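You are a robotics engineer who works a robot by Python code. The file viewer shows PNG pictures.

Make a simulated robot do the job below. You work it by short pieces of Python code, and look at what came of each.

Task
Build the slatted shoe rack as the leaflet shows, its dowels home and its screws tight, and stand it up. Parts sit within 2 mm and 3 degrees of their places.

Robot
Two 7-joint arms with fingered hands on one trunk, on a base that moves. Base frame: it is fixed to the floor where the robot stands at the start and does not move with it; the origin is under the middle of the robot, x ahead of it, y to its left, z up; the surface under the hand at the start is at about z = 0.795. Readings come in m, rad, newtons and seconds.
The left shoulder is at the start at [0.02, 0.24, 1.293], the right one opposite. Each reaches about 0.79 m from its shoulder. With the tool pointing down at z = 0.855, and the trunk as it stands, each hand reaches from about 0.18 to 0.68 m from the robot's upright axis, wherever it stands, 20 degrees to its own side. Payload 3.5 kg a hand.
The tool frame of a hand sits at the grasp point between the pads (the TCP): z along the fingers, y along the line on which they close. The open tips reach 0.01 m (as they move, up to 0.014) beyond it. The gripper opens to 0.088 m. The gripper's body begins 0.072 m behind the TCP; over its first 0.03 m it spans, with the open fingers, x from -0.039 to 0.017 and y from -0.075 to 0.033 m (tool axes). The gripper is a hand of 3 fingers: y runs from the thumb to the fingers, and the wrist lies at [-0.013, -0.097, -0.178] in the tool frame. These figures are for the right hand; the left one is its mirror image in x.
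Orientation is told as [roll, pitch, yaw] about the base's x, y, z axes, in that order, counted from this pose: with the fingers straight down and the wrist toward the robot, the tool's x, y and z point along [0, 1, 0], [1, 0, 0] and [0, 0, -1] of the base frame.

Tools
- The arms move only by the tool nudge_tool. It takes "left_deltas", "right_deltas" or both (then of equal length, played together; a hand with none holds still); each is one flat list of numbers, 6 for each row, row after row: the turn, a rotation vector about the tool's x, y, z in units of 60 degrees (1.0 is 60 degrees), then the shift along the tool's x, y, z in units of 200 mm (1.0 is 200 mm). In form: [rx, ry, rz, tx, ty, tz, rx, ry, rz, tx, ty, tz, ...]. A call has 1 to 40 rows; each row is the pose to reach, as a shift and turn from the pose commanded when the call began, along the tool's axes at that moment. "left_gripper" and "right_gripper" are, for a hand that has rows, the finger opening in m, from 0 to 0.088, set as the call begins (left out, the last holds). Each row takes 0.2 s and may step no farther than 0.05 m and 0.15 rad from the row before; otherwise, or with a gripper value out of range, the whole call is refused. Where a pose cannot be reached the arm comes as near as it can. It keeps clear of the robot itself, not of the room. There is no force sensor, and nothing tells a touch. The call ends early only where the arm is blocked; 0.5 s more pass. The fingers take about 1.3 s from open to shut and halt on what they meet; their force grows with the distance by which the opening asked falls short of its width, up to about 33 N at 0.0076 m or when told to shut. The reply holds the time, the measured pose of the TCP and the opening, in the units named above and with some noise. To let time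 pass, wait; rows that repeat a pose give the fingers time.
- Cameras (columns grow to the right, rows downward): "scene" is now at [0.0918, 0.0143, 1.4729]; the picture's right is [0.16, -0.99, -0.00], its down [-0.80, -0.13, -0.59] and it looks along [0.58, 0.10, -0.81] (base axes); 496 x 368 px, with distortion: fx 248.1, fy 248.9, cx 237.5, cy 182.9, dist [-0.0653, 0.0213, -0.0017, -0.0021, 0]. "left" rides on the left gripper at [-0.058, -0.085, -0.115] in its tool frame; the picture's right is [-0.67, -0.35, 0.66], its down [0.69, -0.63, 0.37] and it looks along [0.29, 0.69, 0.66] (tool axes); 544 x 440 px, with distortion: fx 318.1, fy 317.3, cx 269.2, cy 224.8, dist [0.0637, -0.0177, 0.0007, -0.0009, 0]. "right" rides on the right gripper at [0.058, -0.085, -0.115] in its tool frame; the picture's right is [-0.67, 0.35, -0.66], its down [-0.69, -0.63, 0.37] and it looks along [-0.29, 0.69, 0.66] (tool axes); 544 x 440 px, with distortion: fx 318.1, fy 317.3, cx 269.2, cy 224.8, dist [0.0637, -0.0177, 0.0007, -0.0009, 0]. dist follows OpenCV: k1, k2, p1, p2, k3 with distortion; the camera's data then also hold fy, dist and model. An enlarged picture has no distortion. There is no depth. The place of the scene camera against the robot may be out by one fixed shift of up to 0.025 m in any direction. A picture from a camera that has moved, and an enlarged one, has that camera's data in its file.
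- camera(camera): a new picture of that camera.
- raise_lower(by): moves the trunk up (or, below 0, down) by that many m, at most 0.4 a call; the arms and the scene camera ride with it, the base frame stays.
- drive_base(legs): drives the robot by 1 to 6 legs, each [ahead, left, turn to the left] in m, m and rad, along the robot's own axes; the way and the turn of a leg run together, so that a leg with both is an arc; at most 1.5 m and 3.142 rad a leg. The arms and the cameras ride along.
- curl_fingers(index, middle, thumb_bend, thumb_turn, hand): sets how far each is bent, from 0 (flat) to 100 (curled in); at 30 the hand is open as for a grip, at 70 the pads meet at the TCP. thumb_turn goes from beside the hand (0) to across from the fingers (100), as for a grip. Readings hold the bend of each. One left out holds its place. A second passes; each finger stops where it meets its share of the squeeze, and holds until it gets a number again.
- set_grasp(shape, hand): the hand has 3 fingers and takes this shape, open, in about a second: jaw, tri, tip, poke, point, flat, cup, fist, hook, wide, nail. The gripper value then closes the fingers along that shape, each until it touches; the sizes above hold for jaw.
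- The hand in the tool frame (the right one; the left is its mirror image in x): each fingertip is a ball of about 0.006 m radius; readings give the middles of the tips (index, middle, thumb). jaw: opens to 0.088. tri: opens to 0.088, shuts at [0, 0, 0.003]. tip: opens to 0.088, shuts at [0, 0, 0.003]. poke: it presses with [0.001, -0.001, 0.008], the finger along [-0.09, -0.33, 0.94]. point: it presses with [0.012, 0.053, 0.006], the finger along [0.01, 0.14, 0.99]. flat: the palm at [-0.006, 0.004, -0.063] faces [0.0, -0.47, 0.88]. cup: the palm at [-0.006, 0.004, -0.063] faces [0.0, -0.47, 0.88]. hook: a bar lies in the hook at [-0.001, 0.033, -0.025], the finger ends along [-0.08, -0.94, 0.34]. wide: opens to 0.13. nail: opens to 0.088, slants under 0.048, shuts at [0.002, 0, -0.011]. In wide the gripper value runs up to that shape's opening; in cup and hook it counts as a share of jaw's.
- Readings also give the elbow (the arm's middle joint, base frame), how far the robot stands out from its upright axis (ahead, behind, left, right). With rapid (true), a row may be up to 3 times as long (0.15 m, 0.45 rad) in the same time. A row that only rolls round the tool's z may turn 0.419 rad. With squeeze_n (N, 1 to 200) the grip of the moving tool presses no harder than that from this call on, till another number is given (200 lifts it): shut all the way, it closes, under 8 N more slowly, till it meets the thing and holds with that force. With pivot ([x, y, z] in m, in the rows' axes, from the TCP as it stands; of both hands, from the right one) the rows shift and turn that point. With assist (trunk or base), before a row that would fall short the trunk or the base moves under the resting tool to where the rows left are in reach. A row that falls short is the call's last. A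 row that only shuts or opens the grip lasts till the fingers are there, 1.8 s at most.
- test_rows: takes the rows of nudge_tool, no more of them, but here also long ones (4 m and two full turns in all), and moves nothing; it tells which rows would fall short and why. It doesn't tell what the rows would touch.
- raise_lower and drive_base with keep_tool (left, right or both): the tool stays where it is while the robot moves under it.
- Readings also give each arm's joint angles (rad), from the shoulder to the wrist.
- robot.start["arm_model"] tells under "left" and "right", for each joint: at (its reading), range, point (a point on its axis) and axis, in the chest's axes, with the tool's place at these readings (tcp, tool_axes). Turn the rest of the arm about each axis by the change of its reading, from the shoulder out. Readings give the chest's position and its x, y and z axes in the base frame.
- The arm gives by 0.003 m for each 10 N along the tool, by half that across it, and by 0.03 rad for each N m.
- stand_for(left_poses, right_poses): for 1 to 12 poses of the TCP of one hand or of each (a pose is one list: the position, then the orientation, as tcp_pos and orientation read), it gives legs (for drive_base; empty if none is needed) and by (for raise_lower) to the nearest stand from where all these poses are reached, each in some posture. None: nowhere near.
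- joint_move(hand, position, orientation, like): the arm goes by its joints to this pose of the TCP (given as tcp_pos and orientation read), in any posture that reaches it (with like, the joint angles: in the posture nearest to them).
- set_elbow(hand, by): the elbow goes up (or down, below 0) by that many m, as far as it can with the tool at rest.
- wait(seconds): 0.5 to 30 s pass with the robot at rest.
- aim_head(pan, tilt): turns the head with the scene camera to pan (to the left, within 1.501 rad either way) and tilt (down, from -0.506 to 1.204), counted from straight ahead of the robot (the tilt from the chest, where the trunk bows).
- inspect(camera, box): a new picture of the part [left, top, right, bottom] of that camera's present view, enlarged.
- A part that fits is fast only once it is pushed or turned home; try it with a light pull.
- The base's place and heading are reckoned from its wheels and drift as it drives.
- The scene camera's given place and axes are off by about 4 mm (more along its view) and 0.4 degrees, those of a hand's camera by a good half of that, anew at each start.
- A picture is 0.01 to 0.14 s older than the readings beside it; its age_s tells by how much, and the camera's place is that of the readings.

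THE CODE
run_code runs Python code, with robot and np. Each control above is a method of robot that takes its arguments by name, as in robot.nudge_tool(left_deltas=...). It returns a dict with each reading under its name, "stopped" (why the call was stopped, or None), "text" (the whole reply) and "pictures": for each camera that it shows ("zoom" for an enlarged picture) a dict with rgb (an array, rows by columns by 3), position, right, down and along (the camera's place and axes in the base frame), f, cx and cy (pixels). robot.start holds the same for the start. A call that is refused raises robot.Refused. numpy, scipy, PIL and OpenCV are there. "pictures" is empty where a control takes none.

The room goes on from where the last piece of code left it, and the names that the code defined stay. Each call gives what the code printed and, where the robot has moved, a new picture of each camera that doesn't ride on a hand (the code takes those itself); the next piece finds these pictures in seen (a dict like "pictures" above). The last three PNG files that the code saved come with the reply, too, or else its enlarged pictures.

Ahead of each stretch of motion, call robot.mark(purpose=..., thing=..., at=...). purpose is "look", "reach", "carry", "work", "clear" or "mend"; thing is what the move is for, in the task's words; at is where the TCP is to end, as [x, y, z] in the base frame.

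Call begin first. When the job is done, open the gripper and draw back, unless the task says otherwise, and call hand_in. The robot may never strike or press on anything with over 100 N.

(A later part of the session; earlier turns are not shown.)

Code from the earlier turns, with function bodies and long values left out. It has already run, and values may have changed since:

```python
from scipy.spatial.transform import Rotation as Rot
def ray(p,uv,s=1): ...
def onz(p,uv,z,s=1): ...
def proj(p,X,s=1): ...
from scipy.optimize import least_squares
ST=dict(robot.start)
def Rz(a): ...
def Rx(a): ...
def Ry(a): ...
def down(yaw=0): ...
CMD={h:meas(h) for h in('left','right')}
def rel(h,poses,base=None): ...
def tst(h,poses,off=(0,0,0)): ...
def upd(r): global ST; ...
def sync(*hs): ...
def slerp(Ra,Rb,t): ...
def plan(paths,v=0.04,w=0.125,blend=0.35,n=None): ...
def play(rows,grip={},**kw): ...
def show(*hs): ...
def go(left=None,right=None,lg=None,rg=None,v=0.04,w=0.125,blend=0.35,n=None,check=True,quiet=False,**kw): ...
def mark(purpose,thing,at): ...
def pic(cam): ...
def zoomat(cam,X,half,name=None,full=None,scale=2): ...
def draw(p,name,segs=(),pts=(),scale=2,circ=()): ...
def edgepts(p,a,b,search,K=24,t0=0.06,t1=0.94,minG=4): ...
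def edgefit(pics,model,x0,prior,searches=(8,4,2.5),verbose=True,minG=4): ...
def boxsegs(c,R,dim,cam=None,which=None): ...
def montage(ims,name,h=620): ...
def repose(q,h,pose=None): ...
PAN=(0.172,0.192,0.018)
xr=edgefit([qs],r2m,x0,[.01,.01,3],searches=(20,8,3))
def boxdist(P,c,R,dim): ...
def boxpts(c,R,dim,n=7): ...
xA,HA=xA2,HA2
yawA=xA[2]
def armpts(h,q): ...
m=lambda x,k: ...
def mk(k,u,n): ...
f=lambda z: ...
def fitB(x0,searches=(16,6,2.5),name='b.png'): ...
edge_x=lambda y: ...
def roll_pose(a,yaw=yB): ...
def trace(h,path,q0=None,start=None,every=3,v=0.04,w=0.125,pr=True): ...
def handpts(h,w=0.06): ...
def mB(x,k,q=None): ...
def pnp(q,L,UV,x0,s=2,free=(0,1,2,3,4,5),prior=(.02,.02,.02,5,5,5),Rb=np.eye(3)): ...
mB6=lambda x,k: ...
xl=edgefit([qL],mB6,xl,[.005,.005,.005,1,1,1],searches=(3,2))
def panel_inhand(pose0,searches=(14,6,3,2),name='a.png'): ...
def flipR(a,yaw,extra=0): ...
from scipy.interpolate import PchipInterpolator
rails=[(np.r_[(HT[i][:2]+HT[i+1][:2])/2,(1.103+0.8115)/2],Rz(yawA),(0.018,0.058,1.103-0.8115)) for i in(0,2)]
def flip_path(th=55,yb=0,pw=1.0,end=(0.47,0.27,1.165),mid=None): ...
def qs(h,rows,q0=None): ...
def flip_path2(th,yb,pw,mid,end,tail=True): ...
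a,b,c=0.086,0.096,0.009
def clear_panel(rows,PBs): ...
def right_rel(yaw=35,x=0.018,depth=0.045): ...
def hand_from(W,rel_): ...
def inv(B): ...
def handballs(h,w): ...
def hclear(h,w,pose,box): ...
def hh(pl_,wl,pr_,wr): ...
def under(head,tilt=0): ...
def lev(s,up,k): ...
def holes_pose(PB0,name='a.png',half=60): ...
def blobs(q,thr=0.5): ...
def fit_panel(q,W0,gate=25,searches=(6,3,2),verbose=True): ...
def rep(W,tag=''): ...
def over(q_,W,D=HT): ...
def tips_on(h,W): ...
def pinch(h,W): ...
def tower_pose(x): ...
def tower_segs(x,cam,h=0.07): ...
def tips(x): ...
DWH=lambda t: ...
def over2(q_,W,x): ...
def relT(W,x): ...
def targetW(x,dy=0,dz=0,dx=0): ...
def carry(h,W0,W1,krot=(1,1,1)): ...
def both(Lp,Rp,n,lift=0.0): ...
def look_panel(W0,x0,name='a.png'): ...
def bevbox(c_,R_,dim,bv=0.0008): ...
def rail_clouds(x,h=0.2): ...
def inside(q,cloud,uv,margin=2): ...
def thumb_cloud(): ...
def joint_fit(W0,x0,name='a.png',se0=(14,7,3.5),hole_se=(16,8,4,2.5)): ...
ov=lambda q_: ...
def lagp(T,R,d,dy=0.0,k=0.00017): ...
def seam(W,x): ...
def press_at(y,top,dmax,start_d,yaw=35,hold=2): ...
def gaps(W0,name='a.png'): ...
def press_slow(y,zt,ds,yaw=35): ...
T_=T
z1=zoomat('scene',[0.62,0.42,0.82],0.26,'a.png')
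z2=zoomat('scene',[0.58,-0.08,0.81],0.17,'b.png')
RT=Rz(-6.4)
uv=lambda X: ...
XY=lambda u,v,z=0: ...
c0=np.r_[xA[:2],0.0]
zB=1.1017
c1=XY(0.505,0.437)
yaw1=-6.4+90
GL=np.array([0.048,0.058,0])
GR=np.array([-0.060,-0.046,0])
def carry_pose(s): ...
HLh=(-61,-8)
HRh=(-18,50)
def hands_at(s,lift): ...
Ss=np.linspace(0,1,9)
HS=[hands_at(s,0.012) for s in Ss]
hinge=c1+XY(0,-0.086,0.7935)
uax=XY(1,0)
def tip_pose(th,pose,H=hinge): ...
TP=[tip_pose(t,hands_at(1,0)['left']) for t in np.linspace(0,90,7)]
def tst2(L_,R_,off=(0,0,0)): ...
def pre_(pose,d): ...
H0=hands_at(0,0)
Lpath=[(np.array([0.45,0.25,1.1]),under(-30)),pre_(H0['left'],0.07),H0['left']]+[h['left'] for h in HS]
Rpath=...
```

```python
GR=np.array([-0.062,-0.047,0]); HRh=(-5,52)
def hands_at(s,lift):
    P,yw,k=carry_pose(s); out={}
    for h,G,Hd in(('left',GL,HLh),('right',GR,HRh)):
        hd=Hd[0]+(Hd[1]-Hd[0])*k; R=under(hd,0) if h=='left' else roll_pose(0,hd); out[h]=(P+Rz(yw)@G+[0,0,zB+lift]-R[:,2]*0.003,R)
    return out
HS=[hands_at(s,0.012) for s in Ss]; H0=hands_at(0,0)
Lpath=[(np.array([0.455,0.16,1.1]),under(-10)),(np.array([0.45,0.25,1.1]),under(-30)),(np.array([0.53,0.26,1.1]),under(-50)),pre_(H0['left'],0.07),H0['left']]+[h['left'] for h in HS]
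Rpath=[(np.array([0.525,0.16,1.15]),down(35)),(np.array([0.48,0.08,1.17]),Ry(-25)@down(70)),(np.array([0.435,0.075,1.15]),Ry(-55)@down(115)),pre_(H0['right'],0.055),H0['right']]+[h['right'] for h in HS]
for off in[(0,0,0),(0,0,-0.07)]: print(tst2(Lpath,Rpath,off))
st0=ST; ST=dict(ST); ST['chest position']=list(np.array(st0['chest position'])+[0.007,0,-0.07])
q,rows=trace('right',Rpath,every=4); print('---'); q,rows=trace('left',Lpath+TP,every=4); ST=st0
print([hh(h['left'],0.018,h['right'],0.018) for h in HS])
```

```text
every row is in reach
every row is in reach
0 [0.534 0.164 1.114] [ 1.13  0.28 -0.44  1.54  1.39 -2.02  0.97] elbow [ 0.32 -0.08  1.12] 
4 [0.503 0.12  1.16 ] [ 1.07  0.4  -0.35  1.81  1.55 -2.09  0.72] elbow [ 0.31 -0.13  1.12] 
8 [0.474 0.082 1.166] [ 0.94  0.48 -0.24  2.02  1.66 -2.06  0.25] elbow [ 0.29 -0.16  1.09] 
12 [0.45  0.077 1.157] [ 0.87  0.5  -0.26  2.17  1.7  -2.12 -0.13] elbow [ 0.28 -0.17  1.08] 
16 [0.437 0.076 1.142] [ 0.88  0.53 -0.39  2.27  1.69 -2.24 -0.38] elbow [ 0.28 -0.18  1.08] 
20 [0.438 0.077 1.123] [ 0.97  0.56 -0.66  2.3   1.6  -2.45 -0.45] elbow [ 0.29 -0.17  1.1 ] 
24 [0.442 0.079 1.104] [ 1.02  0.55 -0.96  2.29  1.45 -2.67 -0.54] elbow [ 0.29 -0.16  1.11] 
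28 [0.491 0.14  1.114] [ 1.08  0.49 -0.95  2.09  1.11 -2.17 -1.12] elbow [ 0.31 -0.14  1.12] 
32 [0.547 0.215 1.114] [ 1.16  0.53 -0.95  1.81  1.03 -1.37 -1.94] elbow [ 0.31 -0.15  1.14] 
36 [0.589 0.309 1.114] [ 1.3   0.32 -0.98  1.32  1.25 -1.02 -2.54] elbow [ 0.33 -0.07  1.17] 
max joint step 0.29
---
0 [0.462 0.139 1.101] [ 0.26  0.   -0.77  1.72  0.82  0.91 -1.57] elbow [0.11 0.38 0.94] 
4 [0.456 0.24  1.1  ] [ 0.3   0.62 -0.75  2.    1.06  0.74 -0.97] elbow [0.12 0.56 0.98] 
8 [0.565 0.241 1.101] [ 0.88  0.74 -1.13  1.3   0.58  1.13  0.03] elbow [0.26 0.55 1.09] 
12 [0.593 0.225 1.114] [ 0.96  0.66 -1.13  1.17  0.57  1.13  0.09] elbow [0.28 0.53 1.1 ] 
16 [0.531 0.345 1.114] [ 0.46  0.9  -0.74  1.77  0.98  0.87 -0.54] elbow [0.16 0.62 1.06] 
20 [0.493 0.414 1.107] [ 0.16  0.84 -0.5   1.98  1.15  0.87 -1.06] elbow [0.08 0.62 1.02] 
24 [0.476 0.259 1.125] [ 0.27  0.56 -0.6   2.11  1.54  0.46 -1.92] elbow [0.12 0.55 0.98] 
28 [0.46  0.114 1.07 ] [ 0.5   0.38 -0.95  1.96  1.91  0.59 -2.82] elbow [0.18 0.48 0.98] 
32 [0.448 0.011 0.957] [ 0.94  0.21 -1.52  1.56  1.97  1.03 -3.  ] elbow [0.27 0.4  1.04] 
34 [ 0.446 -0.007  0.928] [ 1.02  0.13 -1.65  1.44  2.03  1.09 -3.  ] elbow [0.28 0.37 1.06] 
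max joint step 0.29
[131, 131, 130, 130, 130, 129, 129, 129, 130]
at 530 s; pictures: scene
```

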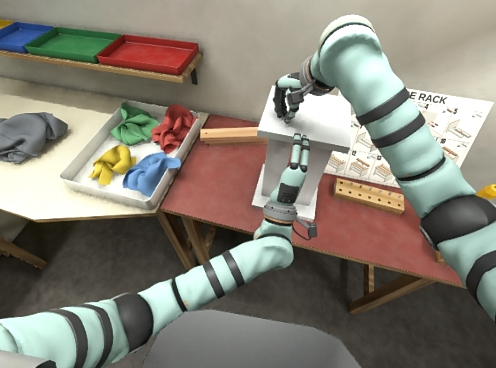

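```python
T0,R0_=CMD['right']
mark('reach','rack',H0['right'][0])
play({'right':[lagp(T_,R0_,d,k=0.00018) for d in (0.013,0.007,0.001,-0.007,-0.016)]}); show('left','right')
sync('left','right')
up6=np.array([0,0,0.06]); preR=pre_(H0['right'],0.055); preL=pre_(H0['left'],0.075)
Lp_=[(np.array([0.452,0.17,1.102]),under(-10)),(np.array([0.452,0.25,1.102]),under(-30)),(np.array([0.53,0.262,1.102]),under(-50)),(preL[0]+[0,0.003,0.001],preL[1])]
Rp_=[(np.array([0.50,0.12,1.175]),Ry(-12)@down(50)),(np.array([0.45,0.08,1.185]),Ry(-50)@down(110)),(preR[0]+up6,preR[1])]
rows=plan({'left':Lp_,'right':Rp_},blend=0.4); WB=targetW(np.zeros(4),0,-0.0103)
cl=[(hclear('left',0.045,l_,(*WB,PAN))[0],hclear('left',0.045,l_,rails[0])[0],hclear('right',0.045,r_,(*WB,PAN))[0],hh(l_,0.045,r_,0.045)) for l_,r_ in zip(rows['left'],rows['right'])]; print(cl)
s=tst2(rows['left'],rows['right']); print(s); assert s.startswith('every') and min(min(c) for c in cl)>4
play(rows,{'left':0.045,'right':0.045}); show('left','right')
```

```text
left pos [0.4623 0.1329 1.1028] err mm [-2.2  0.5  1.7] rot err deg [ 0.04 -0.18  0.05] w 0.0402 t 531.5
right pos [0.53   0.1648 1.1336] err mm [-4.4 -0.3 -2.1] rot err deg [-0.05 -0.03 -0.28] w 0.008 t 531.5
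[(18, 50, 19, 28), (20, 53, 28, 27), (23, 58, 42, 42), (27, 62, 51, 59), (29, 65, 54, 60), (29, 67, 56, 62), (30, 68, 57, 67), (31, 69, 58, 74), (31, 71, 58, 83), (33, 74, 58, 94), (35, 76, 59, 105), (34, 76, 59, 115), (33, 75, 58, 122), (31, 72, 57, 128), (30, 68, 55, 134), (31, 63, 52, 140), (33, 60, 49, 146), (35, 59, 46, 152), (36, 57, 43, 158), (36, 56, 40, 164), (34, 54, 38, 169), (31, 50, 35, 174), (28, 49, 33, 179), (26, 50, 32, 182), (25, 51, 32, 184)]
every row is in reach
left pos [0.5786 0.2373 1.1029] err mm [-2.8 -1.3  0.2] rot err deg [ 0.02  0.1  -0.25] w 0.0445 t 537.7
right pos [0.4418 0.0793 1.1603] err mm [ 0.6 -0.1 -1.4] rot err deg [ 0.26 -0.2   0.21] w 0.0439 t 537.7
at 538 s; pictures: scene
```

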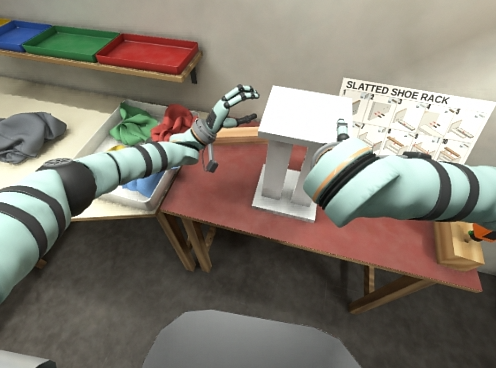

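```python
qS=zoomat('scene',[0.56,0.11,1.0],0.22)
def rack_segs(x,cam):
    R_=Rz(x[2]); return boxsegs(np.r_[x[:2],zB],R_,PAN,cam=cam)+boxsegs(np.r_[x[:2],0.8025],R_,PAN,cam=cam,which=lambda ax,m:m[0]<=0)
xS=edgefit([qS],lambda x,k:rack_segs(x,qS['position']),np.r_[xA[:2],yawA],[.005,.005,2],searches=(10,5,2.5)); print(xS,xA); draw(qS,'c.png',segs=rack_segs(xS,qS['position']))
r=upd(robot.raise_lower(by=-0.06,keep_tool='left')); print(r['text'][-700:])
show('left','right'); sync('left','right')
def fitBtop(h,c,yaw,searches=(20,10,5,2.5)):
    q=repose(pic(h),h); m=lambda x,k:boxsegs(np.array(x[:3]),Rz(x[3]),PAN,cam=q['position'])
    x=edgefit([q],m,np.r_[c,yaw],[.004,.004,.004,1],searches=searches); return x,draw(q,None,segs=m(x,0))
xl,i1=fitBtop('left',np.r_[xS[:2],zB],xS[2]); xr,i2=fitBtop('right',np.r_[xS[:2],zB],xS[2]); print(xl,xr); montage([i1,i2],'a.png',h=760)
```

```text
0/0:n20 -0.8 0/1:n24 +0.4 0/2:n19 +0.0 0/3:n21 +0.0 0/4:n24 -0.7 0/6:n24 +0.2 0/7:n14 -0.3 0/8:n24 -0.1 0/9:n8 +1.0 0/10:n13 +0.8 0/12:n24 -0.1
[ 0.5648  0.1146 -6.0207] [ 0.5655  0.1147 -5.9136]
, 0.08]
left_elbow: [0.2773, 0.5492, 1.1102]
right_tcp_pos: [0.4426, 0.0797, 1.102]
right_orientation: [1.56, 1.57, -1.666]
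right_grip_width: 0.0439
right_shape: jaw
right_bend: [50.0, 50.0, 51.0, 100.0]
right_fingertips: [[0.0049, 0.0274, 0.0033], [-0.0089, 0.028, 0.003], [-0.0005, -0.0293, 0.002]]
right_joint angles: [1.539, 0.738, -1.464, 2.353, 1.447, -2.278, -0.326]
right_elbow: [0.3354, -0.1667, 1.2546]
trunk travel left (down, up): [-0.308, 0.147]
robot x, y, heading: [0.0003, 0.1664, 0.005]
stands out: [0.597, 0.23, 0.45, 0.4]
chest position: [-0.0086, 0.1657, 1.2298]
chest axes: [[0.998, 0.003, -0.0631], [-0.003, 1.0, -0.0005], [0.0631, 0.0007, 0.998]]
head pan, tilt: [0.161, 0.918]
left pos [0.5782 0.2386 1.1042] err mm [-3.2 -0.   1.5] rot err deg [ 0.01  0.1  -0.31] w 0.0445 t 539.4
right pos [0.4426 0.0797 1.102 ] err mm [  1.4   0.3 -59.7] rot err deg [-0.05  0.    0.16] w 0.0439 t 539.4
Traceback (most recent call last):
  File "code300", line 10, in <module>
    xl,i1=fitBtop('left',np.r_[xS[:2],zB],xS[2]); xr,i2=fitBtop('right',np.r_[xS[:2],zB],xS[2]); print(xl,xr); montage([i1,i2],'a.png',h=760)
          ~~~~~~~^^^^^^^^^^^^^^^^^^^^^^^^^^^^^^^
  File "code300", line 9, in fitBtop
    x=edgefit([q],m,np.r_[c,yaw],[.004,.004,.004,1],searches=searches); return x,draw(q,None,segs=m(x,0))
  File "code13", line 61, in edgefit
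    s=least_squares(f,x,loss='cauchy',f_scale=max(0.5,se/6),x_scale=prior); x=s.x
  File "code13", line 59, in f
    a,b=M[k][j]; out.append(((proj(pics[k],a+(b-a)*T[:,None])-U)*Nn).sum(1))
        ~~~~^^^
IndexError: list index out of range
at 539 s; pictures: scene, c.png
```

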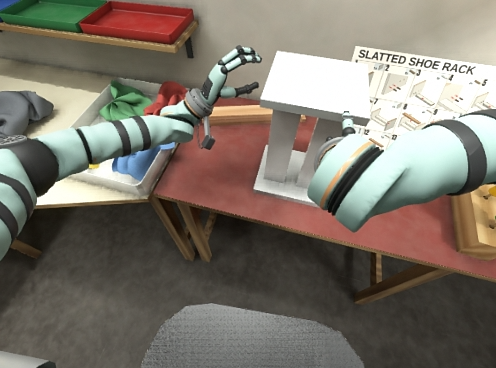

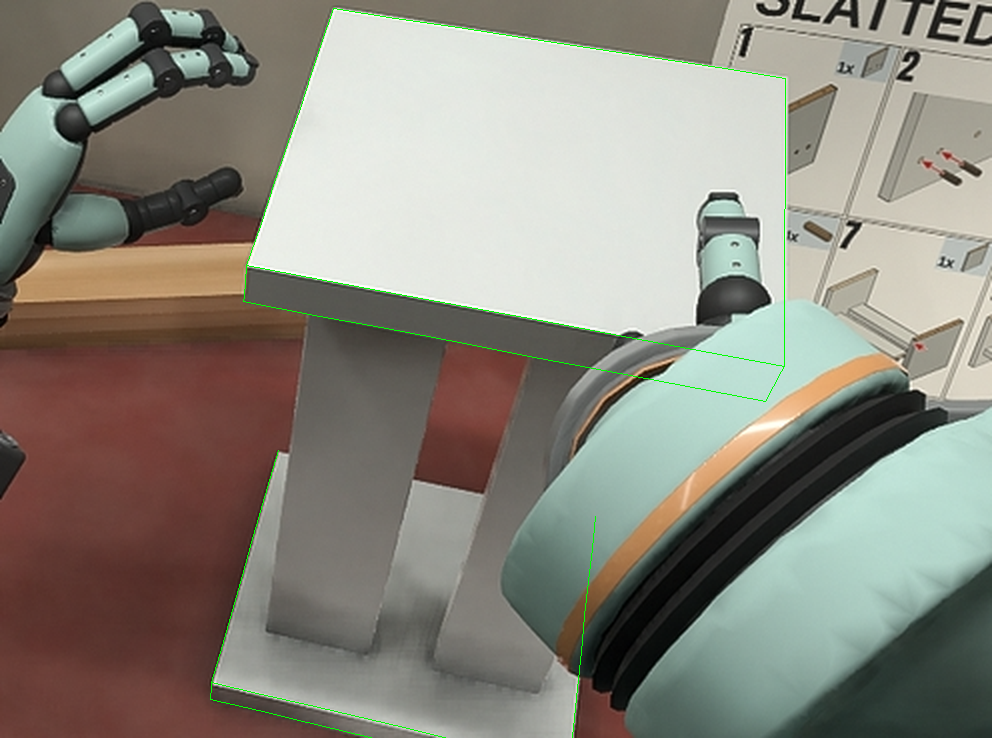

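```python
def fitbox(q,c,R,dim,prior=(.004,.004,.004,1,1,1),searches=(20,10,5,2.5),hide=(),K=40,minG=3,which=None):
    P=lambda y:(c+y[:3],Rot.from_rotvec(np.radians(y[3:])).as_matrix()@R); y=np.zeros(6); pr_=np.array(prior,float); qq_=q if isinstance(q,list) else [q]
    for se in searches:
        c_,R_=P(y); OBS=[]
        for q_ in qq_:
            obs=[]
            for a_,b_ in boxsegs(c_,R_,dim,cam=q_['position'],which=which):
                E_=[e for e in edgepts(q_,a_,b_,se,K=K,minG=minG) if not any(inside(q_,cl,e[1],3)[0] for cl in hide)]
                if len(E_)>2: T=np.array([e[0] for e in E_]); obs.append(((a_+(b_-a_)*T[:,None]-c_)@R_,np.array([e[1] for e in E_]),np.array([e[2] for e in E_])))
            if obs: OBS.append([q_]+[np.vstack(v) for v in zip(*obs)])
        f=lambda v:np.concatenate([((proj(q_,P(v*pr_)[0]+Lq@P(v*pr_)[1].T)-U)*Nn).sum(1) for q_,Lq,U,Nn in OBS]+[0.5*v])
        s=least_squares(f,y/pr_,loss='cauchy',f_scale=max(0.5,se/5)); y=s.x*pr_
    print('  inl',int((np.abs(s.fun[:-6])<1).sum()),'/',len(s.fun)-6,'shift',np.round(y[:3]*1000,1),'rot',np.round(y[3:],2)); return P(y)
cS=np.r_[xS[:2],zB]; RS=Rz(xS[2])
qLw=repose(pic('left'),'left'); qR=repose(pic('right'),'right')
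BL=fitbox(qLw,cS,RS,PAN,prior=(.004,.004,.004,.3,.3,.5)); BR=fitbox(qR,cS,RS,PAN,prior=(.004,.004,.004,.3,.3,.5))
montage([draw(qLw,None,segs=boxsegs(*BL,PAN,cam=qLw['position'])),draw(qR,None,segs=boxsegs(*BR,PAN,cam=qR['position']))],'a.png',h=760)
```

```text
inl 161 / 204 shift [1.2 0.  2.5] rot [ 0.34  0.05 -0.28]
  inl 179 / 202 shift [-2.4 -0.9  1. ] rot [0.99 0.2  2.34]
at 539 s; pictures: a.png
```

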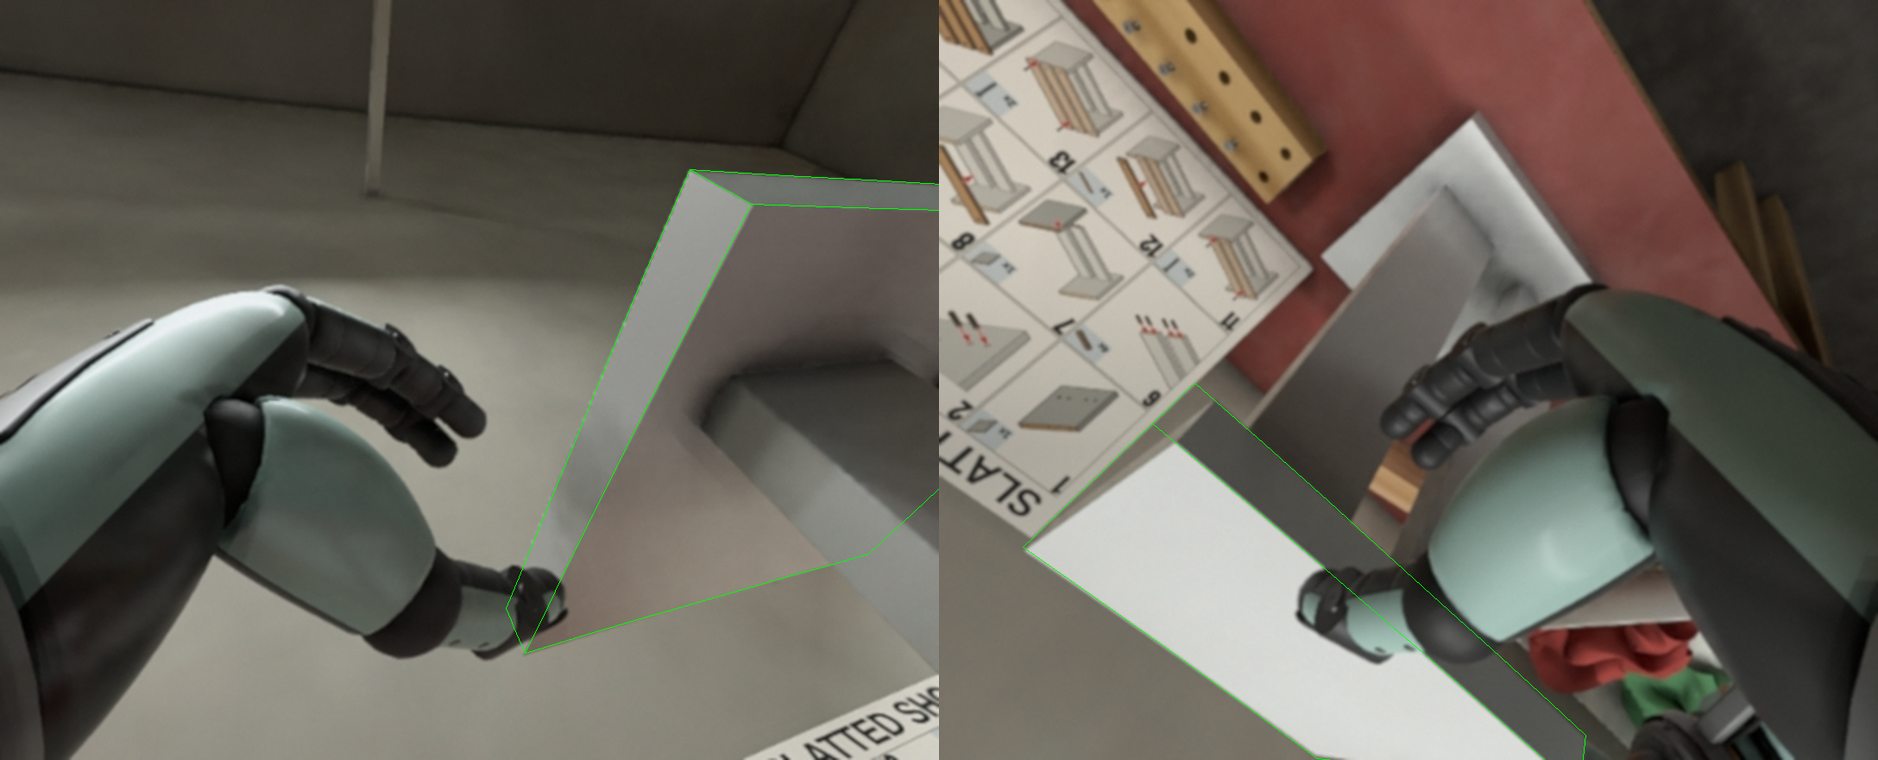

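```python
k=880/760
UV=(np.array([(1175,444),(1213,404),(1027,549)])-[939,0])*k
x=pnp(qR,[(-a,-b,c),(-a,-b,-c),(a,-b,c)],UV,np.r_[cS,xS[2],0,0],prior=(.005,.005,.005,.3,.3,.3))
BR=fitbox(qR,x[:3],Rz(x[3])@Ry(x[4])@Rx(x[5]),PAN,prior=(.003,.003,.003,.3,.3,.3),searches=(6,3,2.5)); print(BR[0]-cS,np.degrees(Rot.from_matrix(BR[1]@RS.T).as_rotvec()))
draw(qR,'a.png',segs=boxsegs(*BR,PAN,cam=qR['position']));
```

```text
res [-0.   0.5  0.2 -0.6 -0.2  0. ]
  inl 237 / 279 shift [-7.2 -0.   2.7] rot [0.02 0.03 0.18]
[0.0002 0.0033 0.0002] [0.0692 0.1068 0.2897]
at 539 s; pictures: a.png
```

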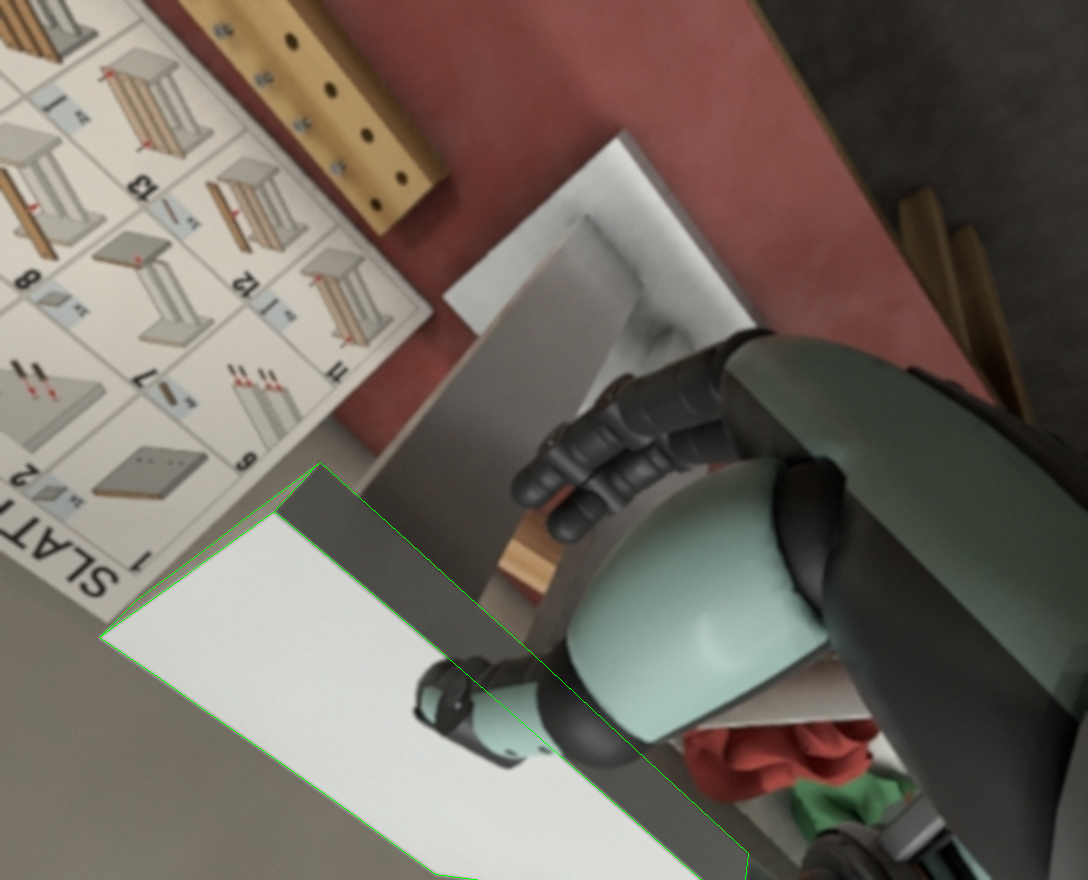

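```python
c0=np.r_[xS[:2],0.0]; yawA=xS[2]
OFF={'left':BL[0]-cS,'right':BR[0]-cS}
def hands_off(s,lift): return {h:(P_[0]+OFF[h],P_[1]) for h,P_ in hands_at(s,lift).items()}
H0=hands_off(0,0)
mark('reach','rack',H0['left'][0])
go(left=[H0['left']],right=[H0['right']],v=0.025)
play({h:[CMD[h]]*4 for h in H0},{'left':0.011,'right':0.011}); show('left','right'); print(ST['left_fingertips'],ST['right_fingertips'])
qLw=repose(pic('left'),'left'); qR=repose(pic('right'),'right')
montage([draw(qLw,None,segs=boxsegs(*BL,PAN,cam=qLw['position'])),draw(qR,None,segs=boxsegs(*BR,PAN,cam=qR['position']))],'a.png',h=760)
```

```text
left pos [0.6187 0.169  1.1037] err mm [ 0.3 -0.9 -0.5] rot err deg [ 0.01 -0.01  0.15] w 0.0445 t 540.8
right pos [0.4954 0.0765 1.1011] err mm [-0.  -1.5 -0.8] rot err deg [0.03 0.16 0.15] w 0.0439 t 540.8
left pos [0.6197 0.1689 1.1029] err mm [ 1.3 -1.  -1.3] rot err deg [-0.06  0.08  0.15] w 0.0143 t 542.9
right pos [0.4961 0.0761 1.1012] err mm [ 0.7 -1.9 -0.7] rot err deg [0.02 0.22 0.1 ] w 0.0143 t 542.9
[[-0.0055, 0.0113, 0.0031], [0.0095, 0.0116, 0.0028], [0.0004, -0.0135, 0.002]] [[0.0044, 0.011, 0.003], [-0.0105, 0.012, 0.0025], [0.0002, -0.0137, 0.002]]
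at 543 s; pictures: scene, a.png
```

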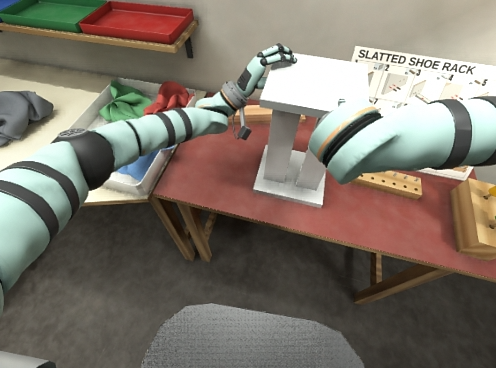

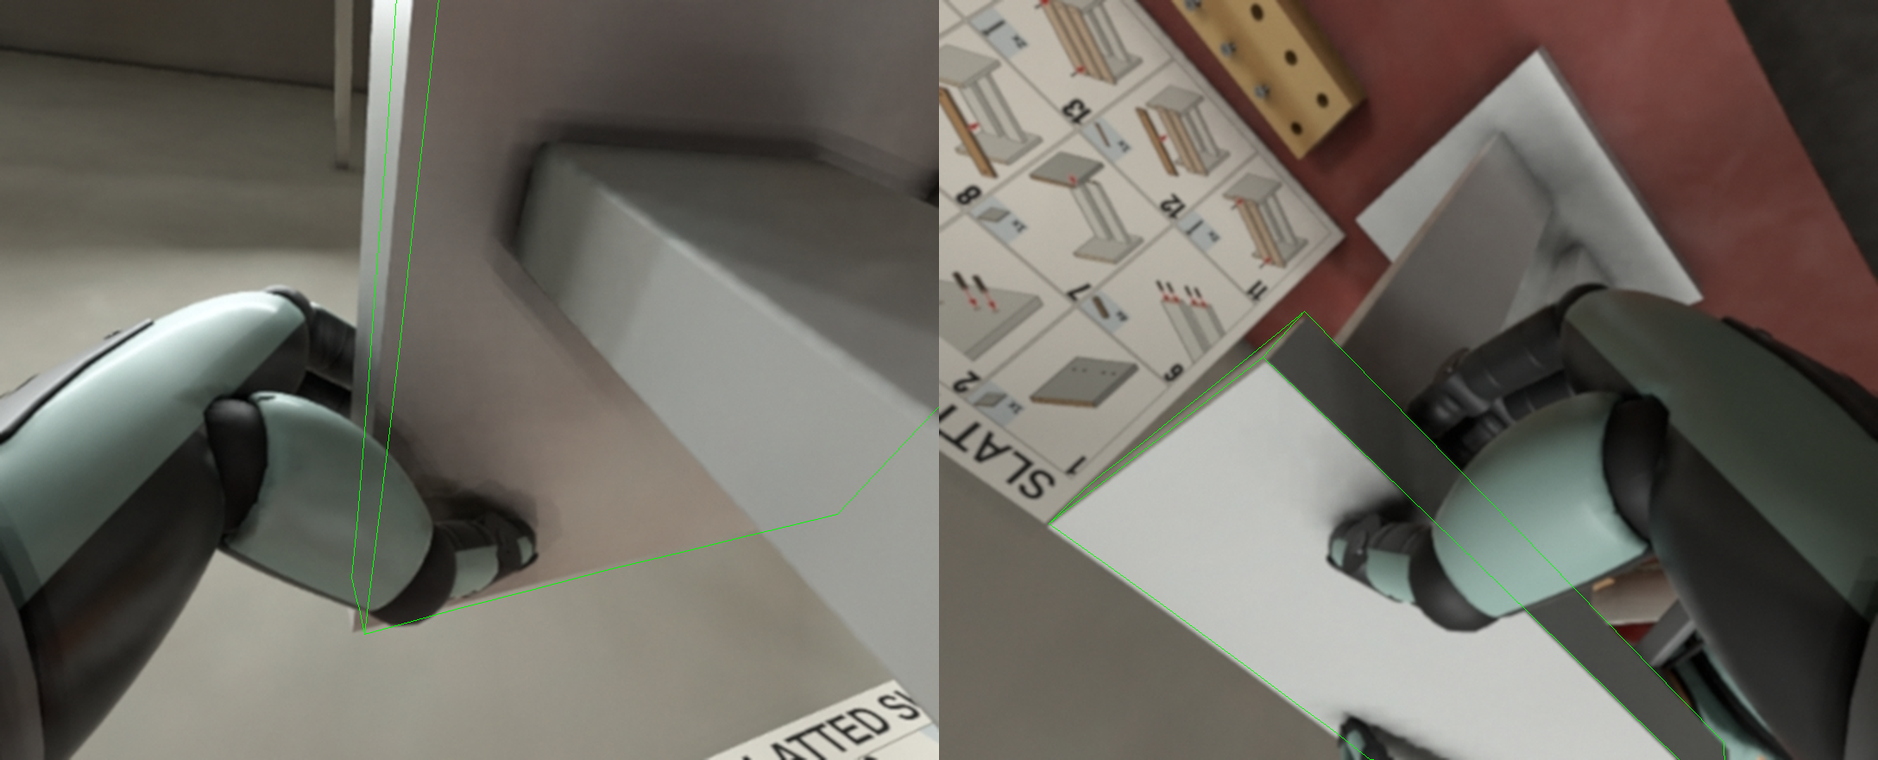

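```python
mark('carry','rack',hands_off(1,0)['left'][0])
play({h:[(H0[h][0]+[0,0,z],H0[h][1]) for z in(0.002,0.005,0.009,0.013,0.016,0.018,0.018)] for h in H0}); show('left','right'); print(ST['left_fingertips'],ST['right_fingertips'])
RK=[(np.array([0,0,0.0]),PAN),(np.array([0,0,-0.2992]),PAN),(np.array([-0.0362,0.0462,-0.1496]),(0.018,0.058,0.2812)),(np.array([-0.0362,-0.0462,-0.1496]),(0.018,0.058,0.2812))]  # parts about panel B's centre
def rack_boxes(P_): return [(P_[0]+P_[1]@c_,P_[1],d_) for c_,d_ in RK]
def visible(X,cam,boxes):
    T=np.linspace(0.004,0.45,120)[:,None]; d=cam-X; d/=np.linalg.norm(d); P=X+T*d
    return all(boxdist(P,*b_).min()>-0.0002 for b_ in boxes)
def fit_rack(qs_,P0,prior=(.01,.01,.01,3,3,3),searches=(20,10,5,2.5),minG=4,extra=()):
    P=lambda y:(P0[0]+y[:3],Rot.from_rotvec(np.radians(y[3:])).as_matrix()@P0[1]); y=np.zeros(6); pr_=np.array(prior,float)
    for se in searches:
        c_,R_=P(y); BX=rack_boxes((c_,R_)); OBS=[]
        for q_ in qs_:
            obs=[]
            for b_ in BX:
                for a_,e_ in boxsegs(*b_,cam=q_['position']):
                    for t,u_,n_ in edgepts(q_,a_,e_,se,K=14,minG=minG):
                        X=a_+(e_-a_)*t
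                        if visible(X,q_['position'],BX+list(extra)): obs.append(np.r_[(X-c_)@R_,u_,n_])
            OBS.append((q_,np.array(obs)))
        f=lambda v:np.concatenate([((proj(q_,P(v*pr_)[0]+O[:,:3]@P(v*pr_)[1].T)-O[:,3:5])*O[:,5:7]).sum(1) for q_,O in OBS]+[0.5*v])
        s=least_squares(f,y/pr_,loss='cauchy',f_scale=max(0.5,se/5)); y=s.x*pr_
    print('  inl',int((np.abs(s.fun[:-6])<1).sum()),'/',len(s.fun)-6,'shift',np.round(y[:3]*1000,1),'rot',np.round(y[3:],2)); return P(y)
def draw_rack(q_,P_,name=None):
    BX=rack_boxes(P_); S_=[]
    for b_ in BX:
        for a_,e_ in boxsegs(*b_,cam=q_['position']):
            Pn=np.linspace(a_,e_,11); S_+=[(u_,v_) for u_,v_ in zip(Pn,Pn[1:]) if visible((u_+v_)/2,q_['position'],BX)]
    return draw(q_,name,segs=S_)
qS=zoomat('scene',[0.56,0.11,1.0],0.24); PK=fit_rack([qS],(cS+[0,0,0.013],RS)); draw_rack(qS,PK,'a.png')
print('lowest corner',boxpts(*rack_boxes(PK)[1],2)[:,2].min())
```

```text
left pos [0.6218 0.168  1.1203] err mm [ 3.4 -1.9 -1.9] rot err deg [-0.    0.1   0.27] w 0.0123 t 544.8
right pos [0.4956 0.0764 1.1171] err mm [ 0.2 -1.6 -2.8] rot err deg [0.01 0.1  0.27] w 0.0149 t 544.8
[[-0.0059, 0.0096, 0.0026], [0.0093, 0.0111, 0.0015], [0.0008, -0.0162, 0.0028]] [[0.0047, 0.013, 0.0028], [-0.0091, 0.0125, 0.0028], [0.0004, -0.0124, 0.0013]]
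  inl 214 / 249 shift [-1.8  0.5  5.8] rot [-0.86 -0.37 -0.09]
lowest corner 0.8103188059533996
at 545 s; pictures: scene, a.png
```

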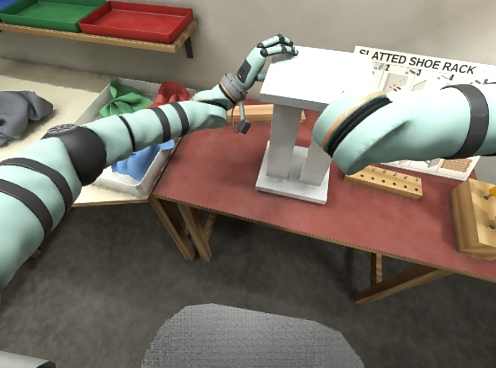

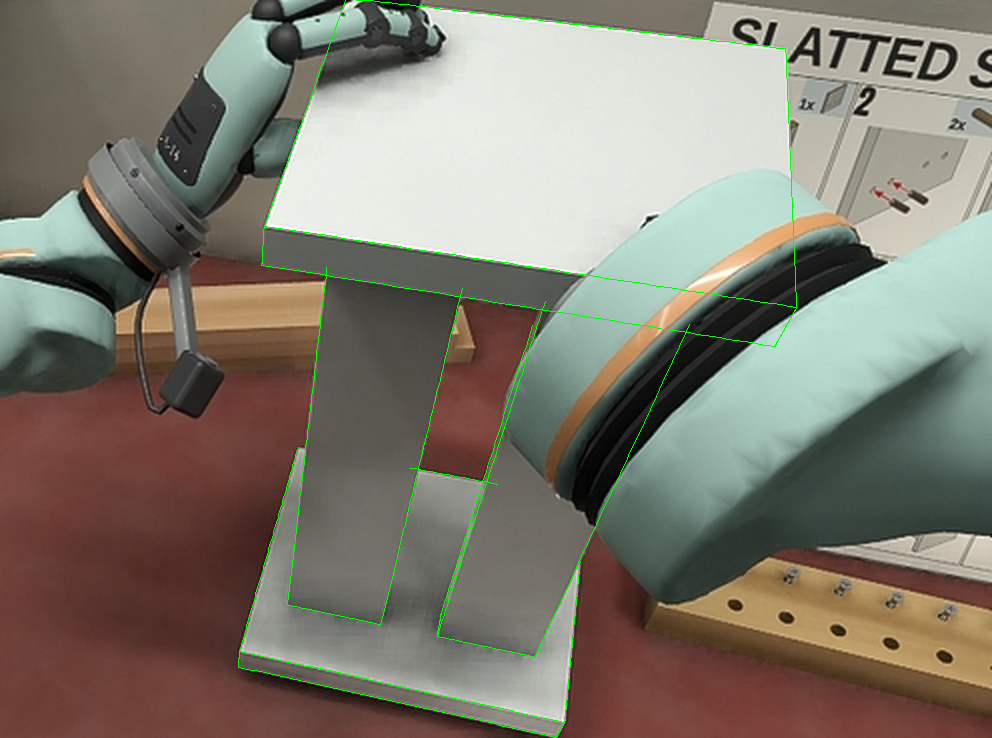

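```python
N=24; ss=0.85*(0.5-0.5*np.cos(np.pi*np.arange(1,N+1)/N)); HSs=[hands_off(s,0.018-0.003*s) for s in ss]
rows={h:[x_[h] for x_ in HSs] for h in H0}
s=tst2(rows['left'],rows['right']); print(s); assert s.startswith('every')
play(rows); show('left','right'); print(ST['left_fingertips'],ST['right_fingertips'],ST['left_joint angles'],ST['right_joint angles'])
P_,yw,k=carry_pose(0.85)
qS=zoomat('scene',P_+[0,0,0.97],0.27); PK=fit_rack([qS],(P_+[0,0,zB+0.015],Rz(yw)),prior=(.01,.01,.005,2,2,5),searches=(30,15,7,3)); draw_rack(qS,PK,'a.png'); print(uv(PK[0]),yw)
```

```text
every row is in reach
left pos [0.4985 0.4059 1.1198] err mm [0.2 0.3 0.2] rot err deg [-0.1  -0.02  0.01] w 0.0134 t 551.9
right pos [0.5781 0.2761 1.117 ] err mm [-0.5 -0.9 -0.3] rot err deg [ 0.03  0.21 -0.31] w 0.015 t 551.9
[[-0.0059, 0.0096, 0.0026], [0.0088, 0.0094, 0.0019], [0.0014, -0.0159, 0.0025]] [[0.0054, 0.0117, 0.0025], [-0.0084, 0.0121, 0.0022], [0.0011, -0.0127, 0.0024]] [0.23, 0.922, -0.574, 2.03, 1.206, 0.981, -1.079] [1.545, 0.571, -1.36, 1.581, 1.169, -0.81, -2.138]
  inl 266 / 335 shift [0.4 1.4 1.1] rot [ 0.2  -0.82  1.6 ]
[0.505 0.406 1.118] 78.22275643626932
at 552 s; pictures: scene, a.png
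```

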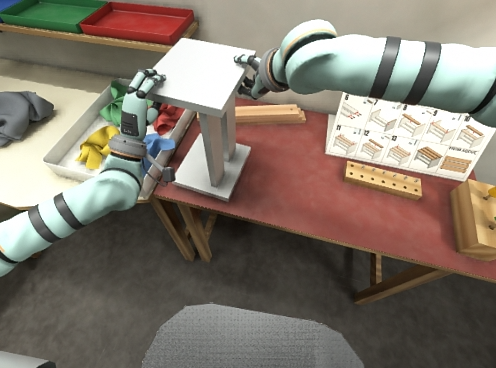

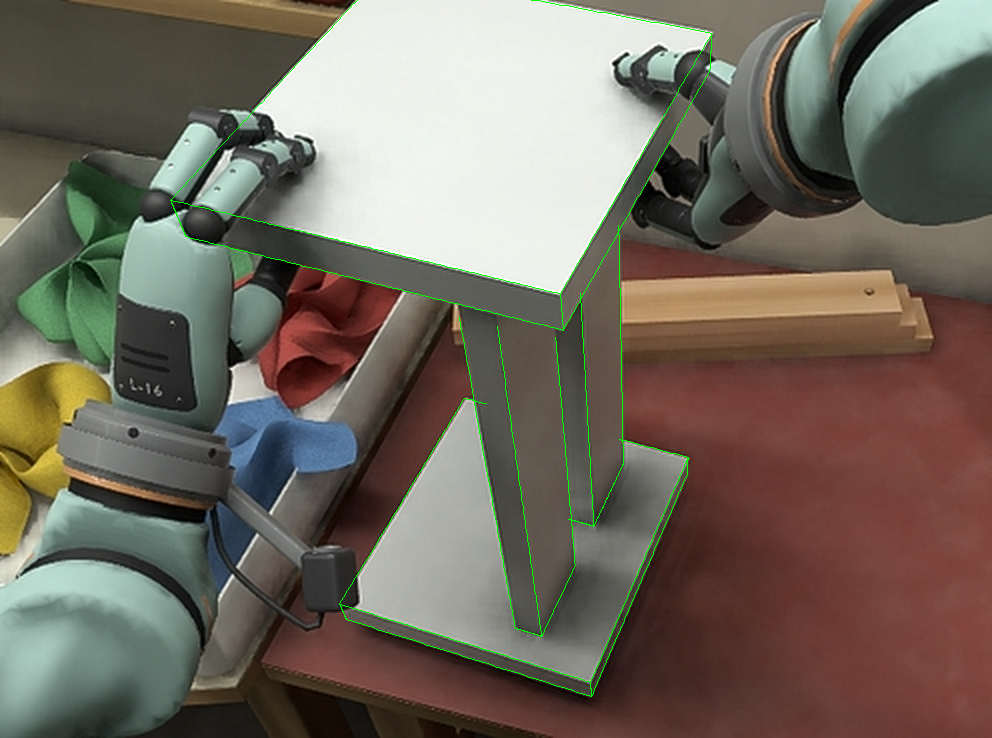

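```python
qR=repose(pic('right'),'right'); qLw=repose(pic('left'),'left')
o,d=ray(qS,(356,450),2); Pz=[o+d*(z-o[2])/d[2] for z in(0.82,0.84,0.86,0.88)]; print([uv(p) for p in Pz])
draw(qR,'a.png',pts=Pz);
```

```text
[array([0.55 , 0.549, 0.82 ]), array([0.534, 0.537, 0.84 ]), array([0.518, 0.525, 0.86 ]), array([0.503, 0.513, 0.88 ])]
at 553 s; pictures: a.png
```

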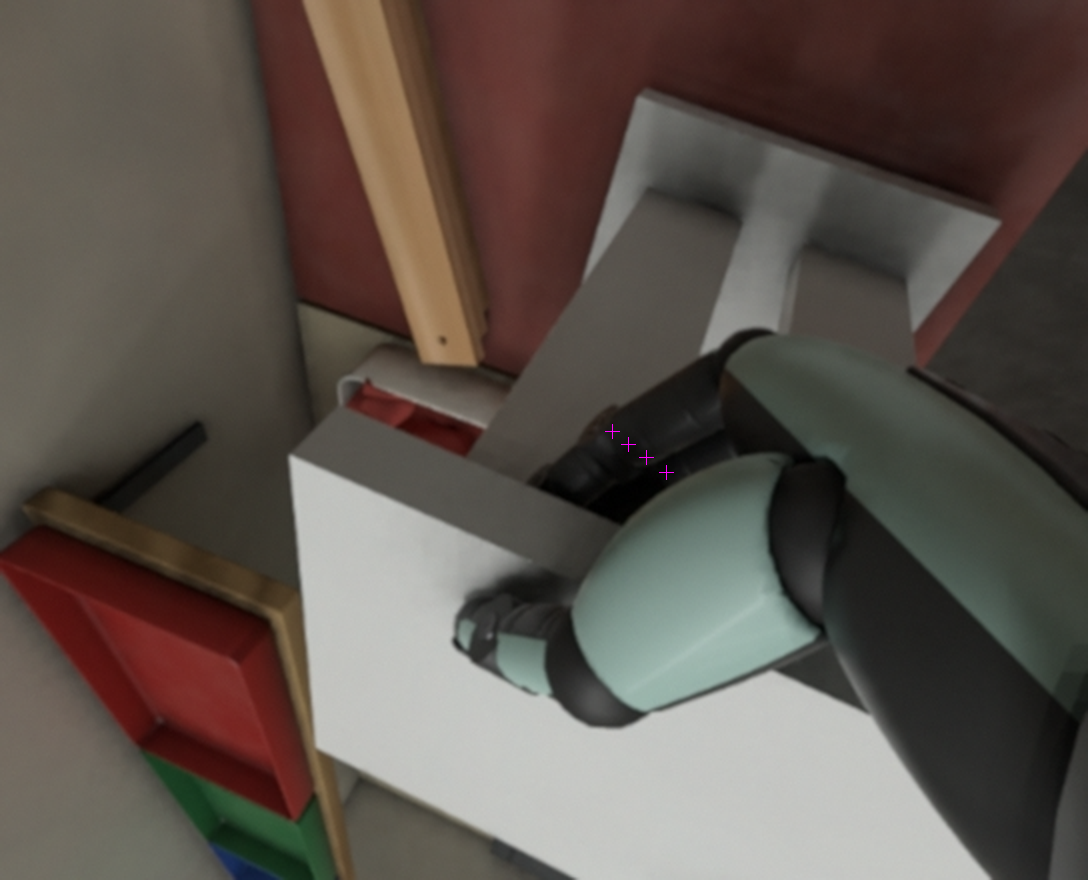

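```python
c1=XY(0.505,0.4405); yaw1=83.6-1.0
Hf=hands_off(1,0.012); Hd=hands_off(1,-0.001)
go(left=[Hf['left'],Hd['left']],right=[Hf['right'],Hd['right']],v=0.011,w=0.06,blend=0.5); print(ST['left_fingertips'],ST['right_fingertips'])
qS=zoomat('scene',c1+[0,0,0.98],0.28); PK=fit_rack([qS],(c1+[0,0,zB],Rz(83.6)),prior=(.01,.01,.005,2,2,5),searches=(20,10,5,3)); draw_rack(qS,PK,'a.png'); print(uv(PK[0]),uv(PK[0]+PK[1]@[0,0,-0.2992]))
```

```text
left pos [0.4976 0.4356 1.1029] err mm [-0.3 -1.4 -0.3] rot err deg [-0.04 -0.02 -0.02] w 0.0136 t 554.9
right pos [0.589  0.3134 1.1011] err mm [ 1.1 -1.5  0.2] rot err deg [ 0.26  0.1  -0.3 ] w 0.0142 t 554.9
[[-0.0035, 0.0114, 0.0037], [0.009, 0.0118, 0.0027], [0.0002, -0.0153, 0.0021]] [[0.0068, 0.0115, 0.0035], [-0.0099, 0.0119, 0.0026], [0.0002, -0.0141, 0.0027]]
  inl 271 / 348 shift [0.  1.1 2. ] rot [-0.11 -0.04  1.5 ]
[0.505 0.442 1.104] [0.505 0.441 0.805]
at 555 s; pictures: scene, a.png
```

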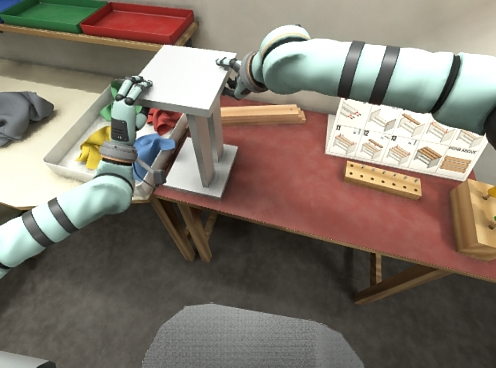

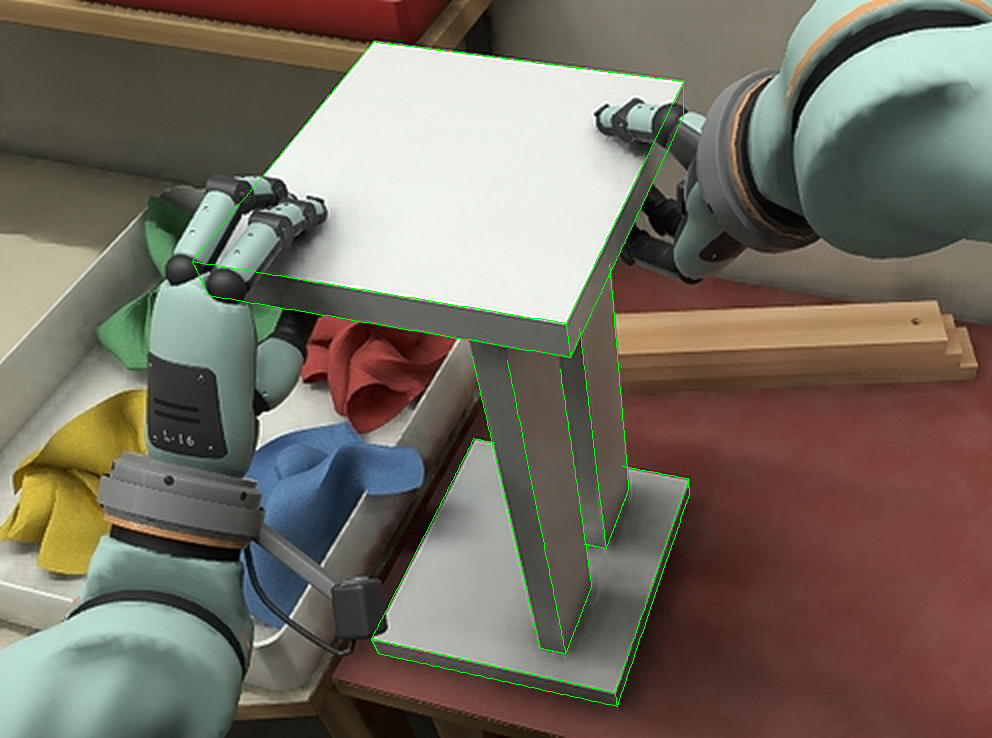

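```python
pr0,Rr0=CMD['right']; pRpark=np.array([0.43,-0.19,1.10]); RRpark=down(25)
Rp_=[(pr0-Rr0[:,2]*0.06,Rr0),(np.array([0.50,0.12,1.14]),Ry(-50)@down(150)),(np.array([0.46,-0.06,1.15]),Ry(-20)@down(75)),(pRpark,RRpark)]
q,rows=trace('right',Rp_,every=4); s=tst('right',rows[:40]); print(len(rows),s)
BX=rack_boxes(PK); print([min(hclear('right',0.04,r_,b_)[0] for b_ in BX) for r_ in rows[:10]])
assert s.startswith('every') and len(rows)<=38
mark('clear','rack',pRpark)
play({'right':[(pr0,Rr0),(pr0-Rr0[:,2]*0.002,Rr0)]+rows},{'right':0.04}); show('right','left'); print(ST['right_joint angles'],ST['left_fingertips'])
qS=zoomat('scene',c1+[0,0,0.98],0.28); PK=fit_rack([qS],PK,searches=(8,4,2.5)); print(uv(PK[0]))
qLw=repose(pic('left'),'left'); PKL=fit_rack([qLw],(PK[0]+OFF['left'],PK[1]),prior=(.003,.003,.003,.3,.3,.5),searches=(14,7,3),minG=3); draw_rack(qLw,PKL,'a.png'); print(PKL[0]-PK[0],tips_on('left',PKL))
```

```text
0 [0.58  0.304 1.101] [ 1.54  0.48 -1.38  1.45  1.21 -0.72 -2.28] elbow [ 0.35 -0.09  1.23] 
4 [0.538 0.23  1.111] [ 1.53  0.69 -1.33  1.8   1.27 -1.01 -1.76] elbow [ 0.34 -0.15  1.25] 
8 [0.52  0.177 1.125] [ 1.64  0.78 -1.33  1.86  1.6  -1.23 -1.33] elbow [ 0.33 -0.17  1.29] 
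12 [0.502 0.119 1.137] [ 1.7   0.92 -1.33  1.88  1.9  -1.29 -1.02] elbow [ 0.32 -0.2   1.32] 
16 [0.486 0.056 1.143] [ 1.66  1.13 -1.31  1.94  2.05 -1.2  -0.79] elbow [ 0.28 -0.25  1.32] 
20 [ 0.472 -0.007  1.147] [ 1.55  1.39 -1.27  2.02  2.12 -1.01 -0.61] elbow [ 0.22 -0.31  1.32] 
24 [ 0.457 -0.073  1.142] [ 1.47  1.63 -1.3   2.08  2.15 -0.84 -0.39] elbow [ 0.16 -0.34  1.32] 
28 [ 0.441 -0.142  1.118] [ 1.44  1.79 -1.38  2.11  2.01 -0.79  0.03] elbow [ 0.11 -0.35  1.33] 
32 [ 0.43 -0.19  1.1 ] [ 1.41  1.86 -1.43  2.09  1.94 -0.83  0.33] elbow [ 0.09 -0.36  1.33] 
max joint step 0.17
33 right hand would fall short: row 29, 30, 31, 32, 33 (row 29: joint 7 at its end (1 is at the shoulder); short by 0.003 m and 0.803 rad; another posture of the arm reaches the last pose; with assist the robot looks for a place from which the rows are in reach)
[7, 11, 29, 39, 51, 63, 76, 88, 101, 113]
Traceback (most recent call last):
  File "code308", line 5, in <module>
    assert s.startswith('every') and len(rows)<=38
           ^^^^^^^^^^^^^^^^^^^^^^^^^^^^^^^^^^^^^^^
AssertionError
at 555 s; pictures: scene
```

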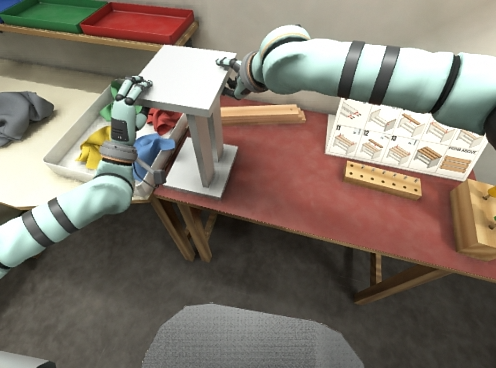

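```python
def variants():
    yield 'a',[(pr0-Rr0[:,2]*0.06,Rr0),(np.array([0.50,0.12,1.12]),Ry(-50)@down(150)),(np.array([0.48,-0.04,1.10]),Ry(-20)@down(80)),(np.array([0.47,-0.16,1.07]),down(30))]
    yield 'b',[(pr0-Rr0[:,2]*0.06,Rr0),(np.array([0.52,0.15,1.10]),Rz(35)@Ry(-50)@down(120)),(np.array([0.50,0.0,1.08]),Rz(25)@Ry(-20)@down(55)),(np.array([0.48,-0.15,1.05]),down(30))]
    yield 'c',[(pr0-Rr0[:,2]*0.06,Rr0),(np.array([0.52,0.15,1.10]),Rz(50)@Ry(-60)@down(100)),(np.array([0.50,0.0,1.08]),Rz(40)@Ry(-35)@down(30)),(np.array([0.50,-0.15,1.05]),down(30))]
    yield 'd',[(pr0-Rr0[:,2]*0.06,Rr0),(np.array([0.52,0.15,1.10]),Rz(50)@Ry(-70)@down(100)),(np.array([0.50,0.0,1.08]),Rz(50)@Ry(-50)@down(20)),(np.array([0.50,-0.13,1.05]),Rz(50)@Ry(-25)@down(0))]
VV={}
for n_,P_ in variants():
    rows=plan({'right':P_})['right']; Q=qs('right',rows); VV[n_]=rows
    print(n_,len(rows),Q[-1].round(2),armpts('right',Q[-1])[3].round(2),tst('right',rows[:40])[:130],min(min(hclear('right',0.04,r_,b_)[0] for b_ in BX) for r_ in rows[2:]))
```

```text
a 32 [ 1.38  1.67 -1.43  1.97  1.89 -0.79  0.29] [ 0.14 -0.35  1.31] right hand would fall short: row 29, 30, 31, 32 (row 29: joint 7 at its end (1 is at the shoulder); short by 0.003 m and 0.663 rad 30
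b 33 [ 1.78  1.58 -1.96  1.94  1.85 -0.58  0.27] [ 0.17 -0.33  1.34] right hand would fall short: row 30, 31, 32, 33 (row 30: joint 7 at its end (1 is at the shoulder); short by 0.002 m and 0.593 rad 28
c 34 [ 2.19  1.35 -2.57  1.83  2.33 -0.28 -0.2 ] [ 0.2  -0.28  1.4 ] right hand would fall short: row 30, 31, 32, 33, 34 (row 30: joint 7 at its end (1 is at the shoulder); short by 0.002 m and 0.541 27
d 31 [ 0.9   1.56 -1.08  1.79  2.78 -0.5  -1.1 ] [ 0.15 -0.36  1.26] right hand would fall short: row 31 (row 31: joint 7 at its end (1 is at the shoulder); short by 0.001 m and 1.03 rad; another pos 27
at 555 s; pictures: scene
```

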